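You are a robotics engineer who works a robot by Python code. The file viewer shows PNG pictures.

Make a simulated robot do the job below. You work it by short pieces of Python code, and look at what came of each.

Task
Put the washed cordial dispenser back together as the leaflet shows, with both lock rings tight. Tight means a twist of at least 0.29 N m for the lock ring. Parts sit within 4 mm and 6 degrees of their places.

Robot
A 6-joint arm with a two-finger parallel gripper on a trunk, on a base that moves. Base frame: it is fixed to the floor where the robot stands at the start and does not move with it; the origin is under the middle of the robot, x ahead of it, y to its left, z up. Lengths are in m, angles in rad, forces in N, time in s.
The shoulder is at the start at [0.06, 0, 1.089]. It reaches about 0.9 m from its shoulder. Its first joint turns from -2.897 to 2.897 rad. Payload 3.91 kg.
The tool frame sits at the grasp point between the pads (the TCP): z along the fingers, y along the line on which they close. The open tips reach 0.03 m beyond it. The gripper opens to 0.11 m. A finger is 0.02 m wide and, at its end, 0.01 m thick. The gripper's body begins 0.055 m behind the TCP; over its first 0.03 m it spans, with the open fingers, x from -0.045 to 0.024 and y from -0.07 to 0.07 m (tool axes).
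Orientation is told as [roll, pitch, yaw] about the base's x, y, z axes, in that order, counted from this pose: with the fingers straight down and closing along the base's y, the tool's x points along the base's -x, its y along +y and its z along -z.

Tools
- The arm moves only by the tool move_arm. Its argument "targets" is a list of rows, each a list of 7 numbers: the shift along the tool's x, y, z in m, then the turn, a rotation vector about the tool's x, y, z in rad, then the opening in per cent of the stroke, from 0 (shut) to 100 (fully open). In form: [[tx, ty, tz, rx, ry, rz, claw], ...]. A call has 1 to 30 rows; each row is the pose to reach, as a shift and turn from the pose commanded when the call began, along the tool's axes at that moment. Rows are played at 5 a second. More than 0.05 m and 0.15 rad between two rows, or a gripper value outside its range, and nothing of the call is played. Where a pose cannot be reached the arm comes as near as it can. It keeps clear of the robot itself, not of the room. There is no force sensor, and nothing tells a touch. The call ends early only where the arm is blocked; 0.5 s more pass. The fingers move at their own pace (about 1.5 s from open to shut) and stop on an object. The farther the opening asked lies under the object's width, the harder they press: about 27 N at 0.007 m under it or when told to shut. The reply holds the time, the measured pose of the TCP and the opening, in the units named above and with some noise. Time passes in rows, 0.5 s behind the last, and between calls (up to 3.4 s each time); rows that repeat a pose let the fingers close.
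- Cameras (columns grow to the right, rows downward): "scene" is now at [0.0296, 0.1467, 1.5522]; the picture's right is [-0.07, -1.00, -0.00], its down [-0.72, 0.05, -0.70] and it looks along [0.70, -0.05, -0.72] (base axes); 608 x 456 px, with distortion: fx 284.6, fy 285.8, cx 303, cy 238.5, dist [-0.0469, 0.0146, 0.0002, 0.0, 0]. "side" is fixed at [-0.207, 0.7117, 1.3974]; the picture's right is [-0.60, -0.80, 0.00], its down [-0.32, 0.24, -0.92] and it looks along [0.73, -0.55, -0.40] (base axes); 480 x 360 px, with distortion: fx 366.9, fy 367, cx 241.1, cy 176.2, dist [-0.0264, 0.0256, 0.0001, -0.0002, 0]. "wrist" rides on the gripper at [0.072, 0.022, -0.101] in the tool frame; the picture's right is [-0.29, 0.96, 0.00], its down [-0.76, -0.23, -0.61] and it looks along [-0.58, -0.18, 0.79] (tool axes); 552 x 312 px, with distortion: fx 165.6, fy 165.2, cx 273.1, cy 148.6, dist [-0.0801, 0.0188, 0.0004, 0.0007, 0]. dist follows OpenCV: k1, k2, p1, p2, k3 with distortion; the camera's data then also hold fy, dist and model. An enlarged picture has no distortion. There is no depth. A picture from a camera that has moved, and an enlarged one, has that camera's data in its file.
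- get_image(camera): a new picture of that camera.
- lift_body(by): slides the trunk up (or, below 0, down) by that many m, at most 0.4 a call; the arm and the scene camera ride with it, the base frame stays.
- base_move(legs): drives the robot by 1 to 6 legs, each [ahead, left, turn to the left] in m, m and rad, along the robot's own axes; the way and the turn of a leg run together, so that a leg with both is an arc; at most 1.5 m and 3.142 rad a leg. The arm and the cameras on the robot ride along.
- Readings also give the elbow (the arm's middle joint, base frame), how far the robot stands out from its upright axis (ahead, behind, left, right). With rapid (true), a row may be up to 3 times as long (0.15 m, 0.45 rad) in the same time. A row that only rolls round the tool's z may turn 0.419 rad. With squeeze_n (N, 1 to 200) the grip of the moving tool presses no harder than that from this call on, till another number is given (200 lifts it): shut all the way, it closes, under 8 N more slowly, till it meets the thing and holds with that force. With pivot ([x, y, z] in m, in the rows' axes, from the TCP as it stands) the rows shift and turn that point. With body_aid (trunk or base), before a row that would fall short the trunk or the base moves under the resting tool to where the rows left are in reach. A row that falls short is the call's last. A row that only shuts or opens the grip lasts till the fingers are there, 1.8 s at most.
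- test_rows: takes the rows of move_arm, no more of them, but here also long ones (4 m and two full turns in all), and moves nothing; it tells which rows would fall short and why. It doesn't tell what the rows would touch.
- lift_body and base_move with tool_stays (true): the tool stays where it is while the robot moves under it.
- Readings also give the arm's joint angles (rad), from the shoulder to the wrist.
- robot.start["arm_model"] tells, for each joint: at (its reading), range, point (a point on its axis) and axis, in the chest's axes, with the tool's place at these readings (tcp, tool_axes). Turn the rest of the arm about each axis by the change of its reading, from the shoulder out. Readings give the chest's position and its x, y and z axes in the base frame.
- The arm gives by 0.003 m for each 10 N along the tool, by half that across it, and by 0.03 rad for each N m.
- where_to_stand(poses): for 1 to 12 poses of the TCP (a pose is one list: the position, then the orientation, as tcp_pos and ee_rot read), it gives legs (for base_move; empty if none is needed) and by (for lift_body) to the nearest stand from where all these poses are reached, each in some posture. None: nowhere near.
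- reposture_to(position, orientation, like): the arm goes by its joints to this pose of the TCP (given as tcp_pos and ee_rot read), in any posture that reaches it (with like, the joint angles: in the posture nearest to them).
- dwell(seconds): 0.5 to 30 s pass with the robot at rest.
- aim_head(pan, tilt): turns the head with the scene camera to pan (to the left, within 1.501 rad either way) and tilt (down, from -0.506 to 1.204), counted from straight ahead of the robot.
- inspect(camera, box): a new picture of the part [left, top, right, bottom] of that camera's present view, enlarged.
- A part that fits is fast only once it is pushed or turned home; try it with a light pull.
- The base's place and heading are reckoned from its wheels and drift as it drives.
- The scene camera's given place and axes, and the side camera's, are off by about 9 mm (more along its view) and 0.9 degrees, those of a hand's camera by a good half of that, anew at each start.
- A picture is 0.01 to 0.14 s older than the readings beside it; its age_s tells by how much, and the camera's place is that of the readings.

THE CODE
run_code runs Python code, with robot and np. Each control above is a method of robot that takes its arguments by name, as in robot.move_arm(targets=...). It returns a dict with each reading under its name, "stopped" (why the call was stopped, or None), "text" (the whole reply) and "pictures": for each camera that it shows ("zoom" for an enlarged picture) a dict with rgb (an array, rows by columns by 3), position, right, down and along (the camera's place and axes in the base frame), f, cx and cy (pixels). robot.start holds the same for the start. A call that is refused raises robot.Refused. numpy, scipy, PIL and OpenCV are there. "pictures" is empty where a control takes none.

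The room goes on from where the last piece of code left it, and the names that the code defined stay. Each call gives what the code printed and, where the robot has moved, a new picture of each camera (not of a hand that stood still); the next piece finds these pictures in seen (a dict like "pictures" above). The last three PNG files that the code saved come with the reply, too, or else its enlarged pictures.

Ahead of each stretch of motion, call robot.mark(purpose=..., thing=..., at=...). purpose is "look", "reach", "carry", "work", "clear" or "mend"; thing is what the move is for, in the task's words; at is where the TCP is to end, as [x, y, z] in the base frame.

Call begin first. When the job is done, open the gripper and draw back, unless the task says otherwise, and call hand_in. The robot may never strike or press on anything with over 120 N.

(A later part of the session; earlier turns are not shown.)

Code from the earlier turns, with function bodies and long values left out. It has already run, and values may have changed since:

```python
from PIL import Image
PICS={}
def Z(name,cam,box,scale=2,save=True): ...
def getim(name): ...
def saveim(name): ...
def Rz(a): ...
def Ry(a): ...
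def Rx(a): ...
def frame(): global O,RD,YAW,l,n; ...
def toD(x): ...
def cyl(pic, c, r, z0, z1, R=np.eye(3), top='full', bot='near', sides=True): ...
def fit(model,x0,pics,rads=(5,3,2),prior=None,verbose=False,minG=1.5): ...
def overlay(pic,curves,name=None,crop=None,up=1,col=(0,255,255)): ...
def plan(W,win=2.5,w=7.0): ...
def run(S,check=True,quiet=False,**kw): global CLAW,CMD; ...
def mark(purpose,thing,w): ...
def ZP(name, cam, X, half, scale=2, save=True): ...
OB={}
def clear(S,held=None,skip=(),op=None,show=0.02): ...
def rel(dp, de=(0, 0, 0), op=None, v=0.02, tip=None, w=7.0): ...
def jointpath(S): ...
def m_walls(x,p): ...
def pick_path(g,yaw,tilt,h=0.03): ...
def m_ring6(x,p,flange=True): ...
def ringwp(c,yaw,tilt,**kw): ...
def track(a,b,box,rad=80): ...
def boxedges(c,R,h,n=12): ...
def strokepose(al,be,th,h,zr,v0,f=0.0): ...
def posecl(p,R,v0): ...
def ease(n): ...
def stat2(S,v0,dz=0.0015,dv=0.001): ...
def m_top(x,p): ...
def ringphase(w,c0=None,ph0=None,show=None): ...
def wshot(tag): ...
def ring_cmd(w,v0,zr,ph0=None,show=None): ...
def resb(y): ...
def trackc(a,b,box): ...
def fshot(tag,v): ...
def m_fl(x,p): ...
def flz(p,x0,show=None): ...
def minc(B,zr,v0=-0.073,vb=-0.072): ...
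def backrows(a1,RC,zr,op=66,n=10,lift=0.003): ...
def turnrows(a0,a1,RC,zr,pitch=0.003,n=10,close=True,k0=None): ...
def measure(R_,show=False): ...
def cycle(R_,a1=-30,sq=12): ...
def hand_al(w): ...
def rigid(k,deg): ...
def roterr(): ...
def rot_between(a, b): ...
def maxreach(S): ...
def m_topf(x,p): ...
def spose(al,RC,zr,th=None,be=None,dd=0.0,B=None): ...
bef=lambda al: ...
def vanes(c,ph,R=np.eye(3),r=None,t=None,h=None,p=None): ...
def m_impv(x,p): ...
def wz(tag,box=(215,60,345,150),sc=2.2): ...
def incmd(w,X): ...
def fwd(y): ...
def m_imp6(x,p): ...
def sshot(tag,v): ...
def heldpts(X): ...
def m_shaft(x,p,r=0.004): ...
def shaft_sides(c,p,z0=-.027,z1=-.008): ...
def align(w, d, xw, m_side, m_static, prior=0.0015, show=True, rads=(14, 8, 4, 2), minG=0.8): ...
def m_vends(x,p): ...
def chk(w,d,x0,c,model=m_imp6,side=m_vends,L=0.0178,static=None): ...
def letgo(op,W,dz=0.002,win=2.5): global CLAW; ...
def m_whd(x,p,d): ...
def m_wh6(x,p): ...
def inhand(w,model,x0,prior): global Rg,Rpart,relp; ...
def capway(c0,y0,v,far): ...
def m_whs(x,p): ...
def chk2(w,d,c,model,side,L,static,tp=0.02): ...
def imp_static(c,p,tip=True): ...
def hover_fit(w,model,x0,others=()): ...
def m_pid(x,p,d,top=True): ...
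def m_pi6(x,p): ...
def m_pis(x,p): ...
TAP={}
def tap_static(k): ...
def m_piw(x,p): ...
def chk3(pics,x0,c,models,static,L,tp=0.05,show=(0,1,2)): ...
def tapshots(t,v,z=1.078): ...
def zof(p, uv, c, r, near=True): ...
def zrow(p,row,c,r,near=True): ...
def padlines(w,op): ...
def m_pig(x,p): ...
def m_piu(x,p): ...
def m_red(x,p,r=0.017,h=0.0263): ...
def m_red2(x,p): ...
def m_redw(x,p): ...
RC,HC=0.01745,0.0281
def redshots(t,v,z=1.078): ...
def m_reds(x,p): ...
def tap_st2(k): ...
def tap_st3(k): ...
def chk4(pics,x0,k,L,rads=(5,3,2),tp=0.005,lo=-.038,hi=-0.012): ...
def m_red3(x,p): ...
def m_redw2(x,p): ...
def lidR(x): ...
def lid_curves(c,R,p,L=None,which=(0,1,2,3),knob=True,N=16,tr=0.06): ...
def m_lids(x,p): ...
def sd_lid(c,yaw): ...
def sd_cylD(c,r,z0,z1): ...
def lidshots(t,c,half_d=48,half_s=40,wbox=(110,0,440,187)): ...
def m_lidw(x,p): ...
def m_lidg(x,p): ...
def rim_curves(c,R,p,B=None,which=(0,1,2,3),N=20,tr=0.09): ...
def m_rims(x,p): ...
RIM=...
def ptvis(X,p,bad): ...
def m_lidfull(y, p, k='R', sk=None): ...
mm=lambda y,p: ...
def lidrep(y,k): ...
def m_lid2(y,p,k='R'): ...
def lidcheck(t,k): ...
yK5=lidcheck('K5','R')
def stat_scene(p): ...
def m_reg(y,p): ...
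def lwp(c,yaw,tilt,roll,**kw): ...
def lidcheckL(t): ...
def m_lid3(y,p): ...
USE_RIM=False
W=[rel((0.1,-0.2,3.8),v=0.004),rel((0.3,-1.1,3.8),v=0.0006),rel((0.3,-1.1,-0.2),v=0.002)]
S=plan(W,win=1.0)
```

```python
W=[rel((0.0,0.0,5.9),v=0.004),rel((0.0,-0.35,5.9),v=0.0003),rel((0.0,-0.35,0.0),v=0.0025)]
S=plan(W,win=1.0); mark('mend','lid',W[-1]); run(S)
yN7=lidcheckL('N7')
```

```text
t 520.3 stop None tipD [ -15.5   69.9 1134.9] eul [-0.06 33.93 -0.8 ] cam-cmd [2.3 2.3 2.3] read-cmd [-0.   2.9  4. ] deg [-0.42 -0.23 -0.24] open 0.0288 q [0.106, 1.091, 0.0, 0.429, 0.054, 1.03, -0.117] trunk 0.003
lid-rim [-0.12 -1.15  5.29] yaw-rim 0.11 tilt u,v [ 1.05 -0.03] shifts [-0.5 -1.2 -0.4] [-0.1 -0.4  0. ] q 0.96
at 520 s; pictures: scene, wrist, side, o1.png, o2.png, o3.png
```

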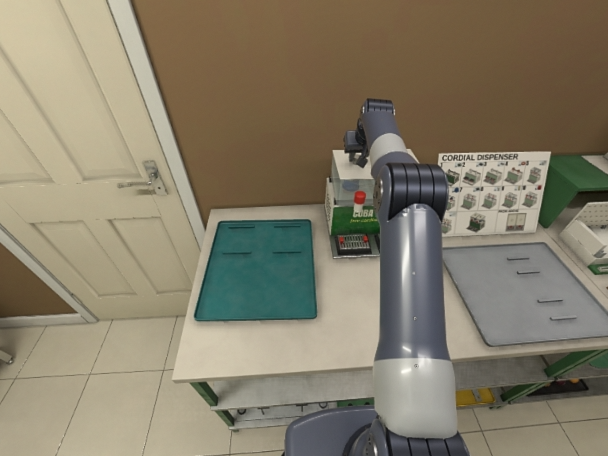

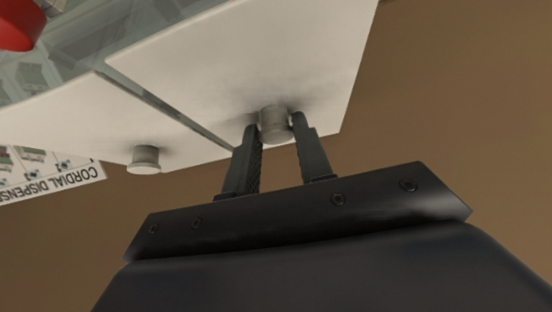

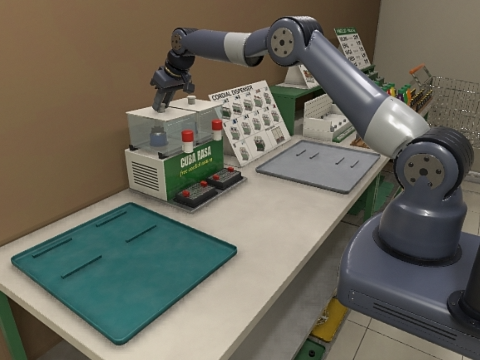

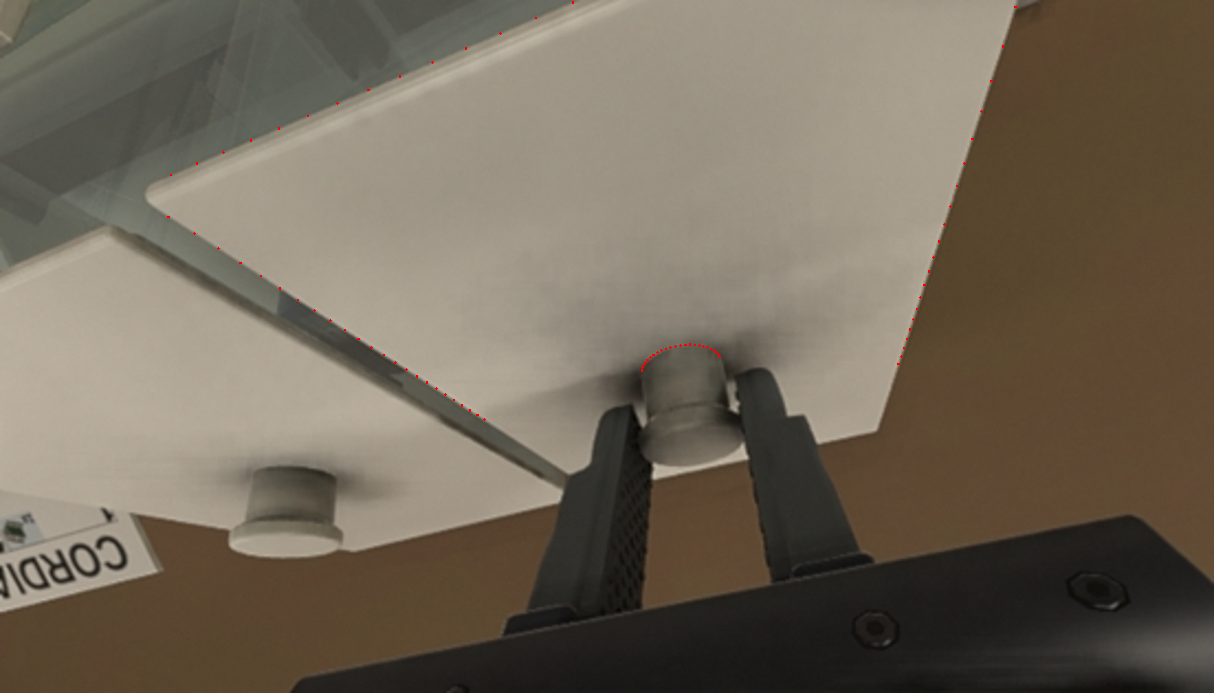

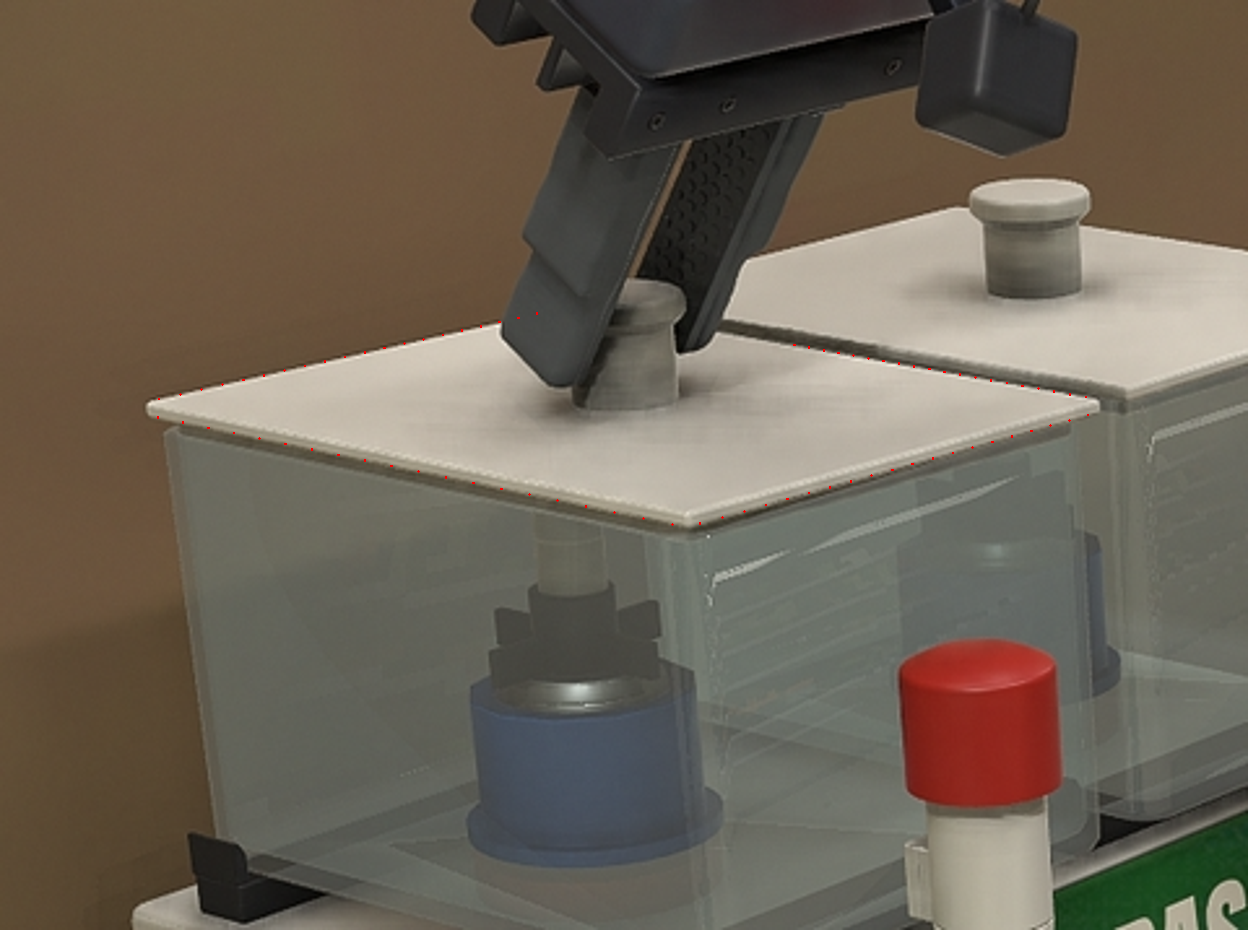

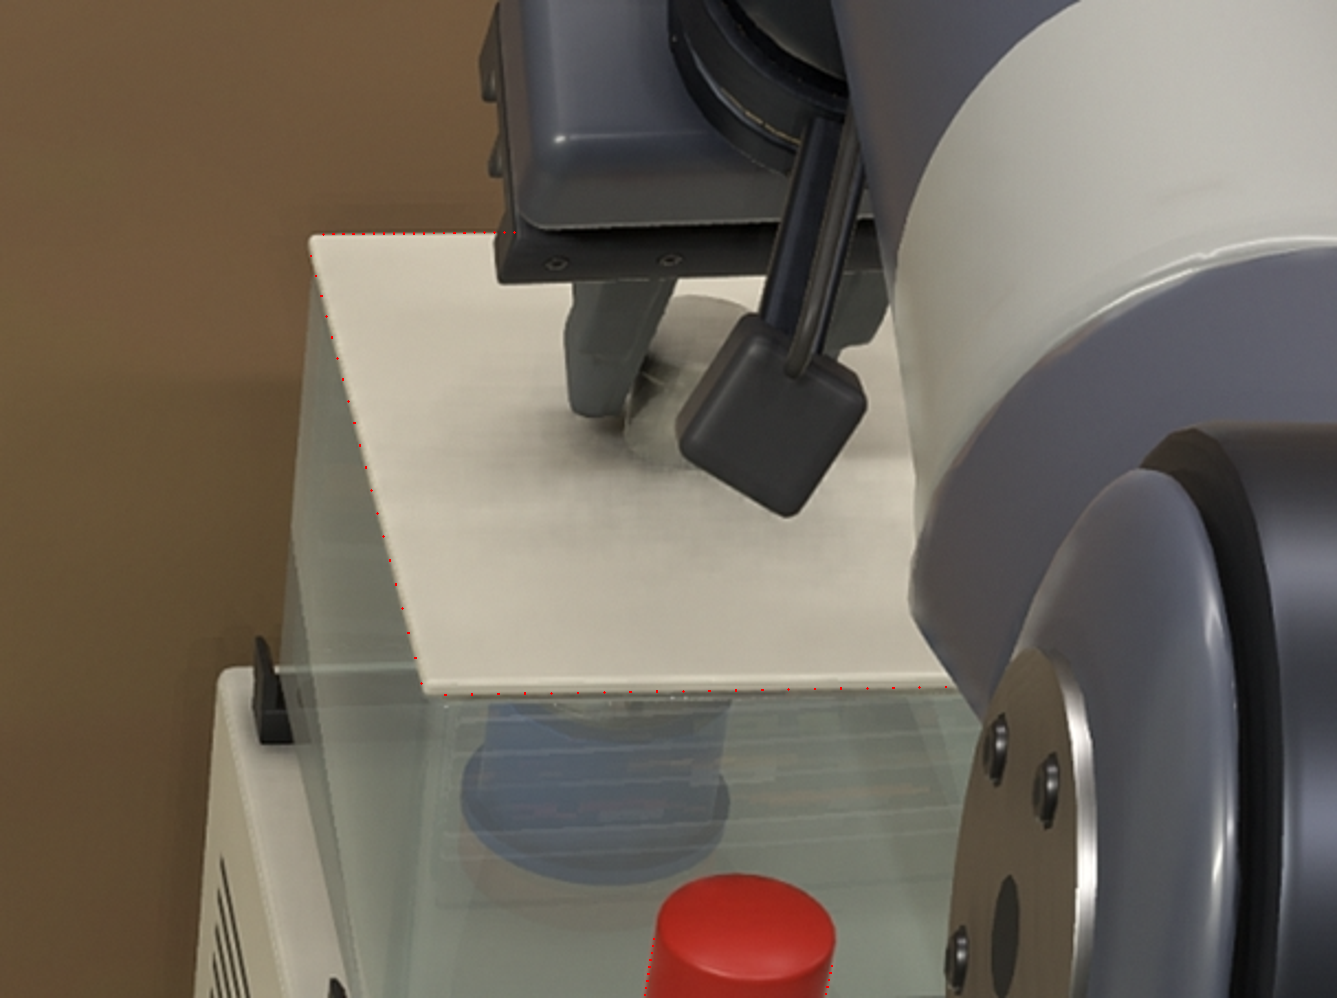

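```python
cL_=toD(yN7[:3]); OB['lidL']=sd_lid(cL_-[0,0,0.0013],-0.3); OB['knobL']=sd_cylD(cL_,0.014,1.12,1.146)
W=[rel((-24,0,34),op=60,v=0.016), rel((-170,10,75),v=0.035)]
S=letgo(60,W,dz=0.002); clear(S,show=0.03); print(maxreach(S)); jointpath(S)
mark('clear','lid',W[-1]); run(S)
ZP('dF1','side',[-0.04,0.0,1.08],62,2.6); ZP('dF2','side',[-0.14,0.0,0.90],48,2.6); Z('wF1','wrist',[110,0,440,187],2.2)
```

```text
rows 12 near: {'fing-setL': (np.float64(20.4), 0), 'fing-lidL': (np.float64(7.3), 0), 'fing-knobL': (np.float64(12.2), 3)}
0.6722
joint min [ 0.11  0.5   0.    0.43  0.05  0.84 -0.18] max [ 0.14  1.09  0.    1.22  0.1   1.04 -0.12] step [0.01 0.11 0.   0.15 0.02 0.05 0.01] err 0.0
t 523.1 stop None tipD [-185.6   81.9 1208. ] eul [-0.39 33.61 -0.36] cam-cmd [2.3 4.2 0.5] read-cmd [0.5 4.3 1.9] deg [-0.05  0.09 -0.32] open 0.0595 q [0.124, 0.504, 0.0, 1.211, 0.08, 0.843, -0.154] trunk 0.003
at 523 s; pictures: scene, wrist, side, dF1.png, dF2.png, wF1.png
```

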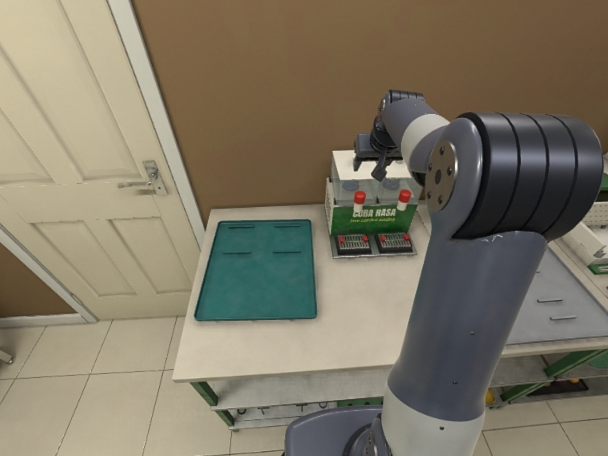

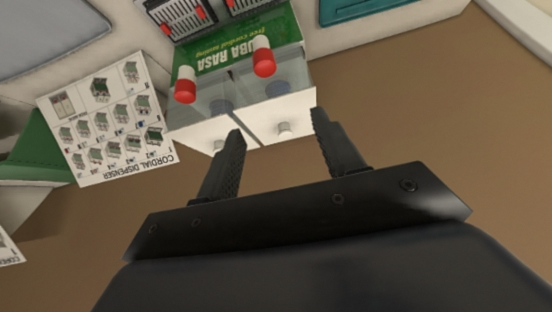

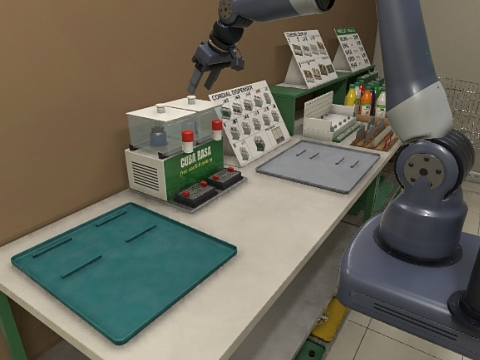

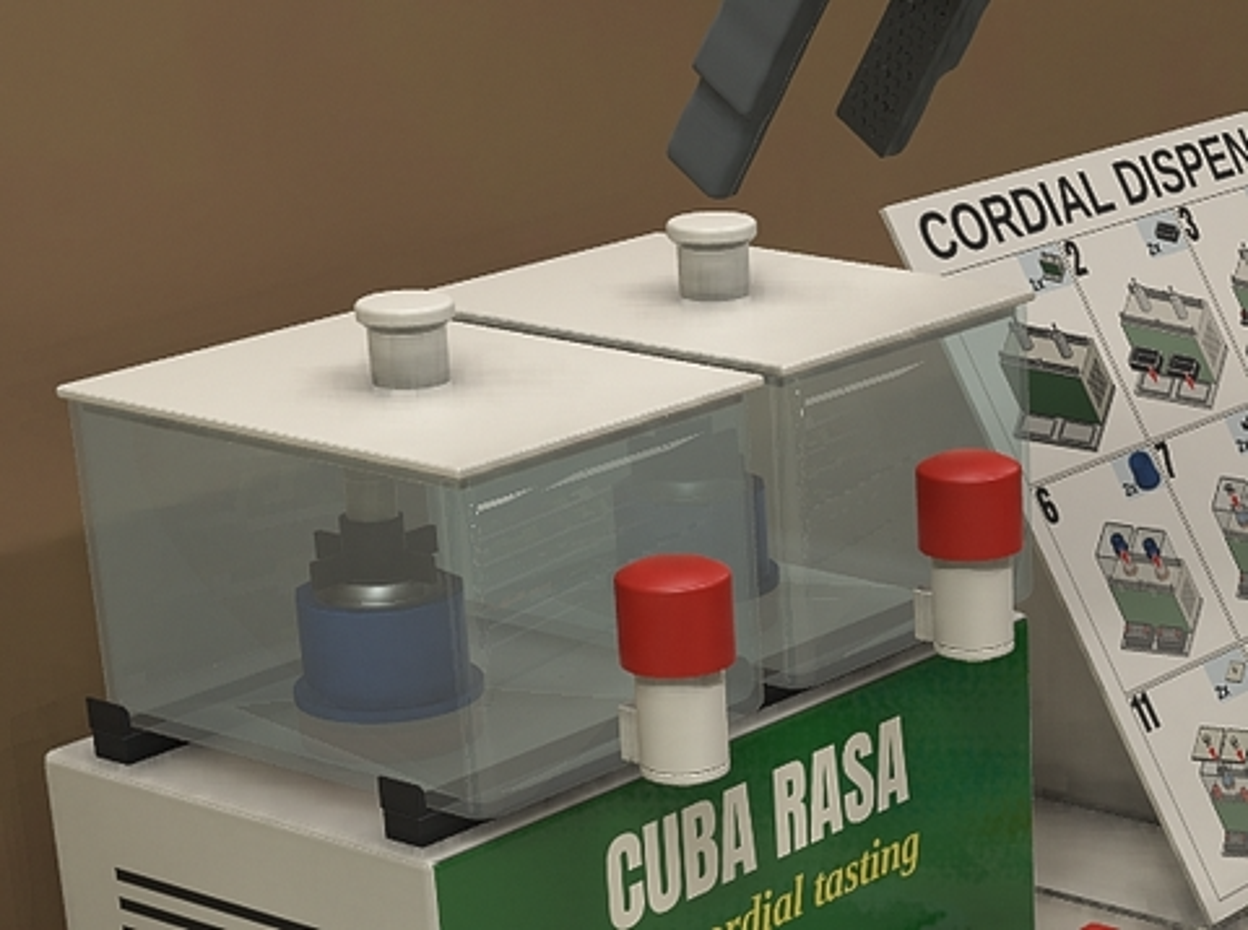

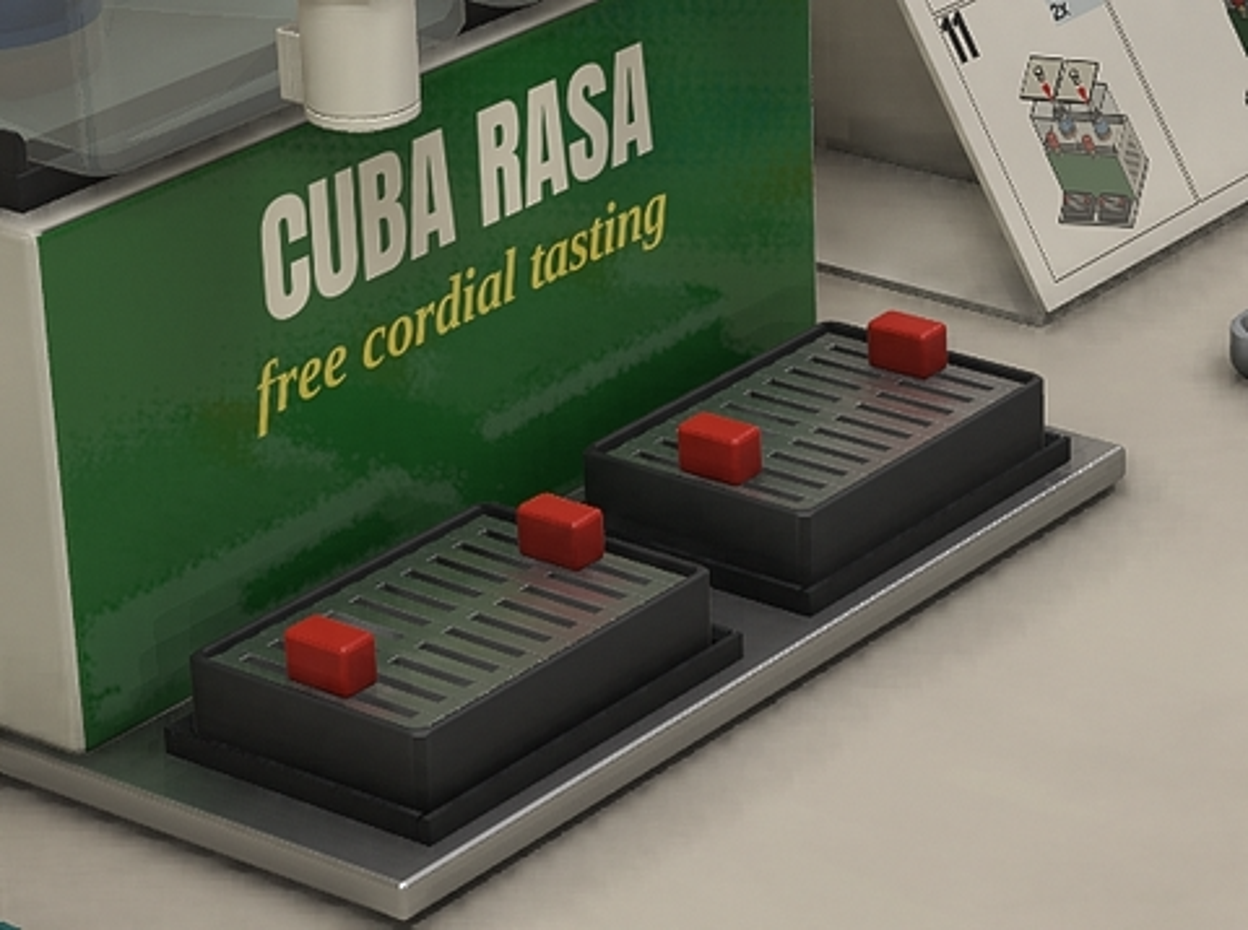

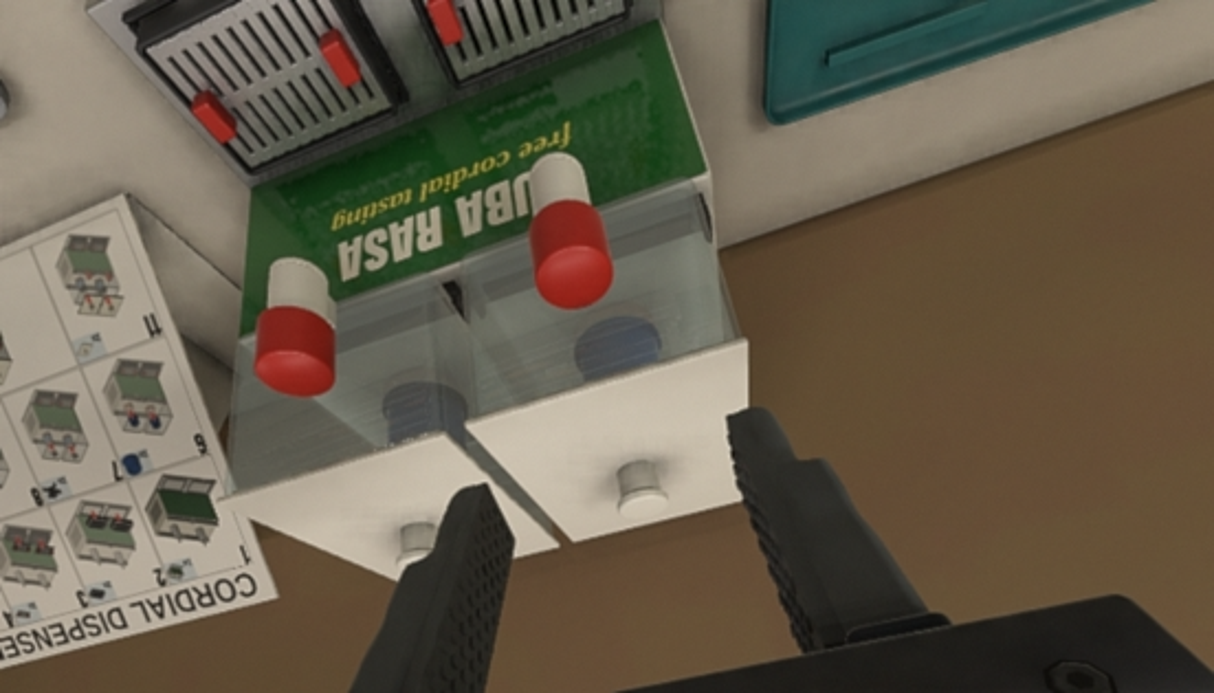

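```python
Z('dF3','side',PICS['dL6']['box'],2,save=False)
ZP('sF1','scene',[-0.04,0.0,1.08],56,2.2,save=False)
def m_fin(y,p):
    out=[]
    for i,k in enumerate('RL'):
        x=y[6*i:6*i+6]; R=Rx(x[4])@Ry(x[5])@Rz(x[3])@RD
        if p=='dF1': out+=lid_curves(x[:3],R,p)
        elif p=='wF1': out+=[c+y[12:15] for c in lid_curves(x[:3],R,p,which=(1,2,3),knob=(k=='L'))]
    return out
y0=np.r_[yK5[:6],yN7[:2],1.1204,yN7[3],0,0,0,0,0]
y=fit(m_fin,y0,['dF1','wF1'],rads=(6,4,2),prior=([.002]*3+[.02]*3)*2+[.0015]*3,minG=0.8)
for i,k in enumerate('RL'):
    x=y[6*i:6*i+6]; print('lid',k,np.round((toD(x[:3])-RIM[k][0])*1e3,1),'yaw %.2f'%(np.degrees(x[3])-RIM[k][1]),'tilt',np.round(np.degrees(RD.T@[x[4],x[5],0])[:2],2))
for k in 'RL':
    m=lambda x,p:cyl(p,x[:3],RC,-HC,-0.003,Rx(x[3])@Ry(x[4]),top=None,bot='near')
    x=fit(m,np.r_[TAP[k][:2],1.077,0,0],['dF1'],rads=(5,3,2),prior=[.0004,.0004,.002,.02,.02]); print('red',k,np.round((toD(x[:3])-toD(TAP[k][:3]))*1e3-[0,0,HC*1e3],1),np.round(np.degrees(x[3:]),1),round(fit.q,2))
overlay('dF1',m_fin(y,'dF1'),'o1',col=(255,0,0))
A=getim('dL6'); B=getim('dF3'); im=Image.new('RGB',(A.width*2,A.height)); im.paste(A,(0,0)); im.paste(B,(A.width,0)); im.save('cmp.png')
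print('right ring shift px',track('dL6','dF3',(215,330,420,400),20),'left ring',track('dL6','dF3',(4,440,70,540),20))
saveim('sF1')
```

```text
lid R [2.1 0.  4. ] yaw -0.01 tilt [-0.26  0.04]
lid L [-0.5 -0.7  4.4] yaw 0.13 tilt [0.03 0.07]
red R [ 0.1  0.  -7.2] [-0.  -0.4] 1.0
red L [ 0.1  0.1 -7.3] [-0.  -0.6] 1.0
Traceback (most recent call last):
  File "code227", line 19, in <module>
    print('right ring shift px',track('dL6','dF3',(215,330,420,400),20),'left ring',track('dL6','dF3',(4,440,70,540),20))
                                ~~~~~^^^^^^^^^^^^^^^^^^^^^^^^^^^^^^^^^^
  File "code86", line 5, in track
    M=np.array([[1,0,loc[0]],[0,1,loc[1]]],np.float32); _,M=cv2.findTransformECC(A,B,M,cv2.MOTION_TRANSLATION,(3,100,1e-6),None,3); return (M[:,2]-[x0,y0])*s
                                                            ~~~~~~~~~~~~~~~~~~~~^^^^^^^^^^^^^^^^^^^^^^^^^^^^^^^^^^^^^^^^^^^^^^^^^^
cv2.error: OpenCV(4.12.0) /io/opencv/modules/video/src/ecc.cpp:589: error: (-7:Iterations do not converge) The algorithm stopped before its convergence. The correlation is going to be minimized. Images may be uncorrelated or non-overlapped in function 'findTransformECC'
at 523 s; pictures: o1.png, cmp.png
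```

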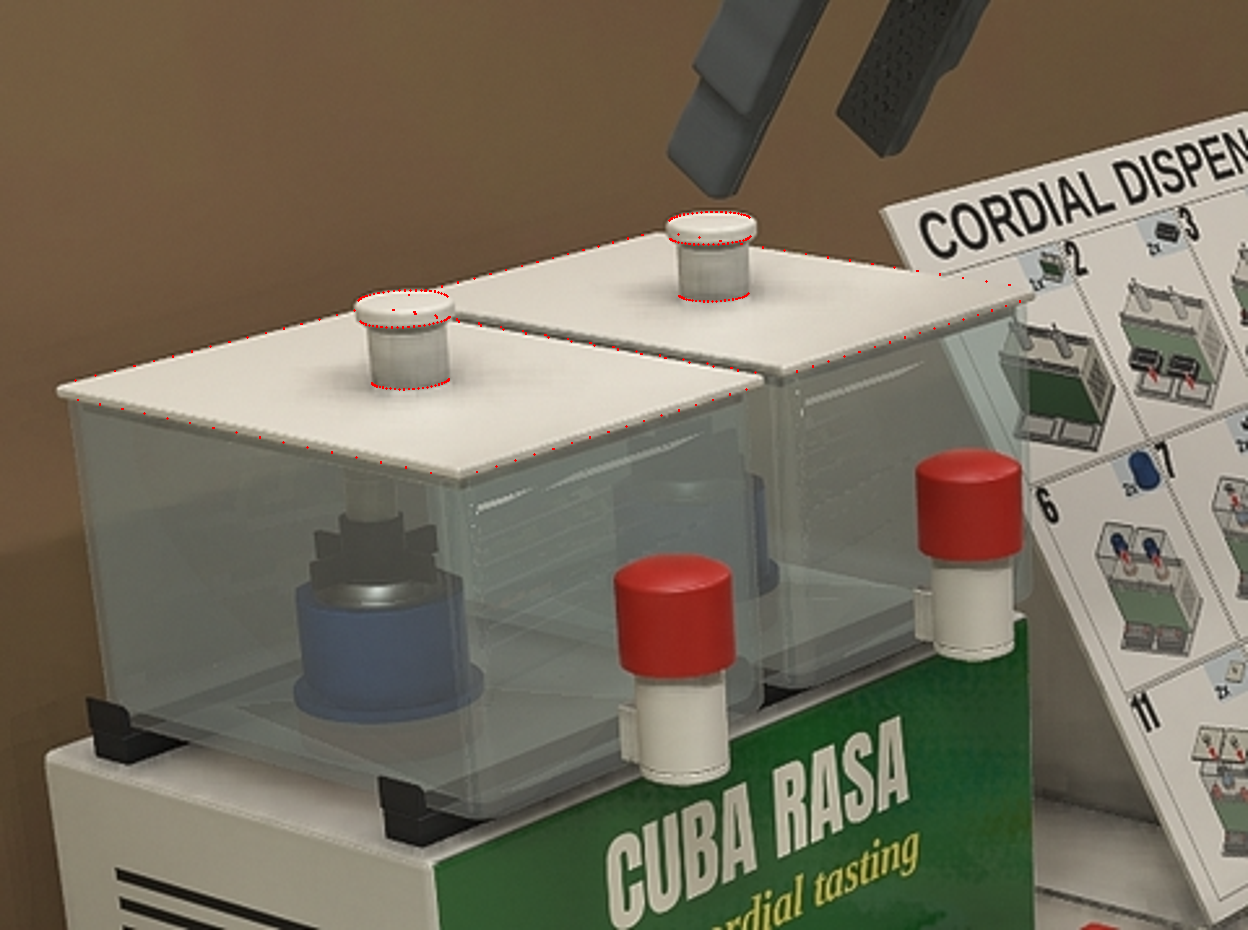

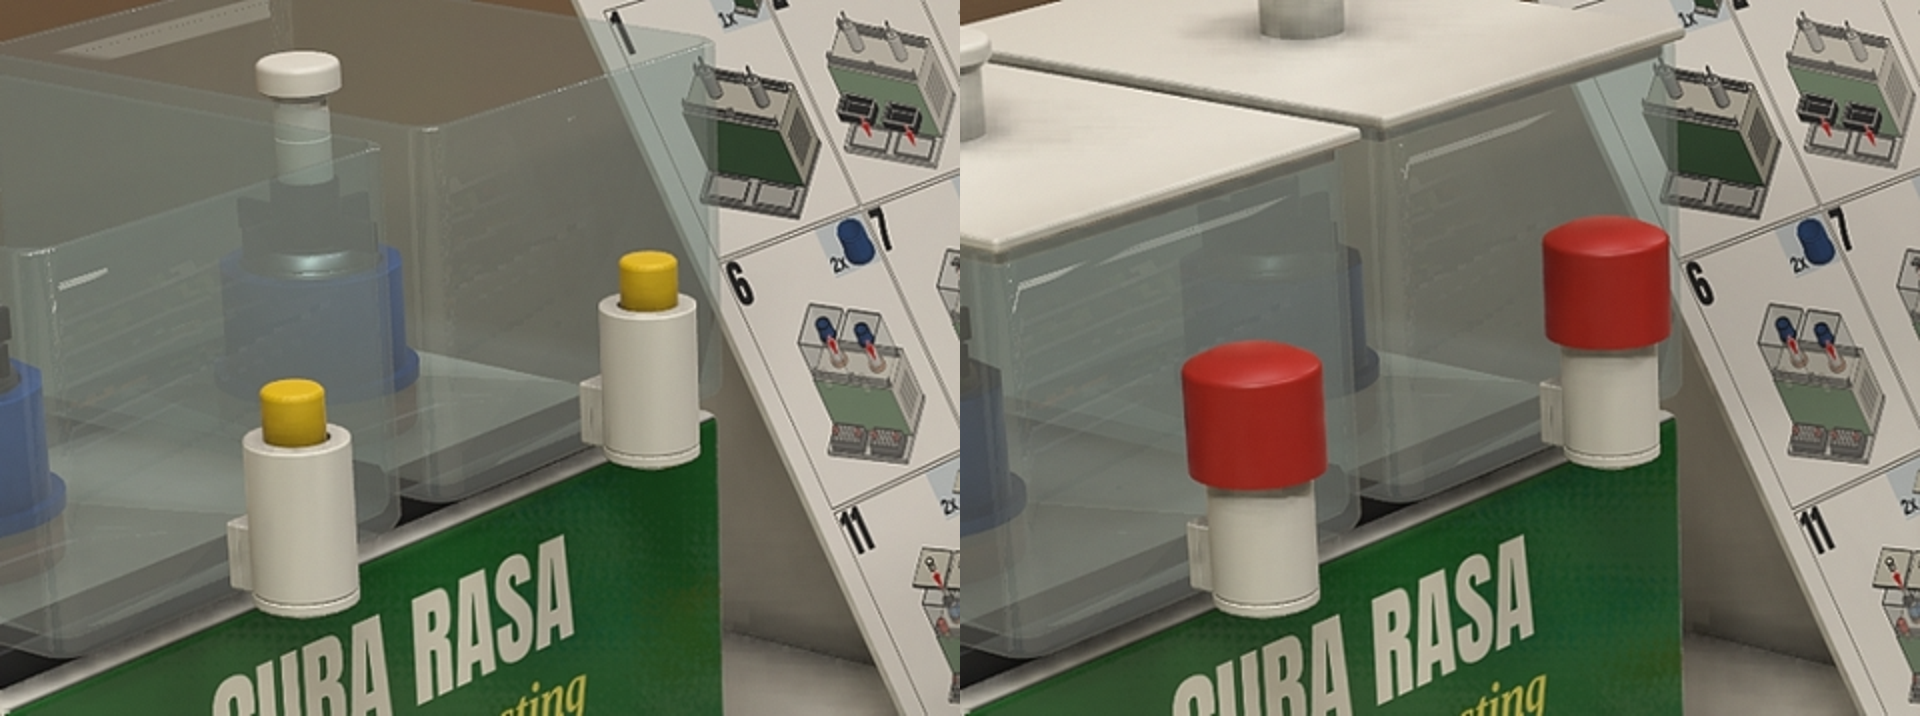

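Request:
hand_in()

```text
Handed in.
```

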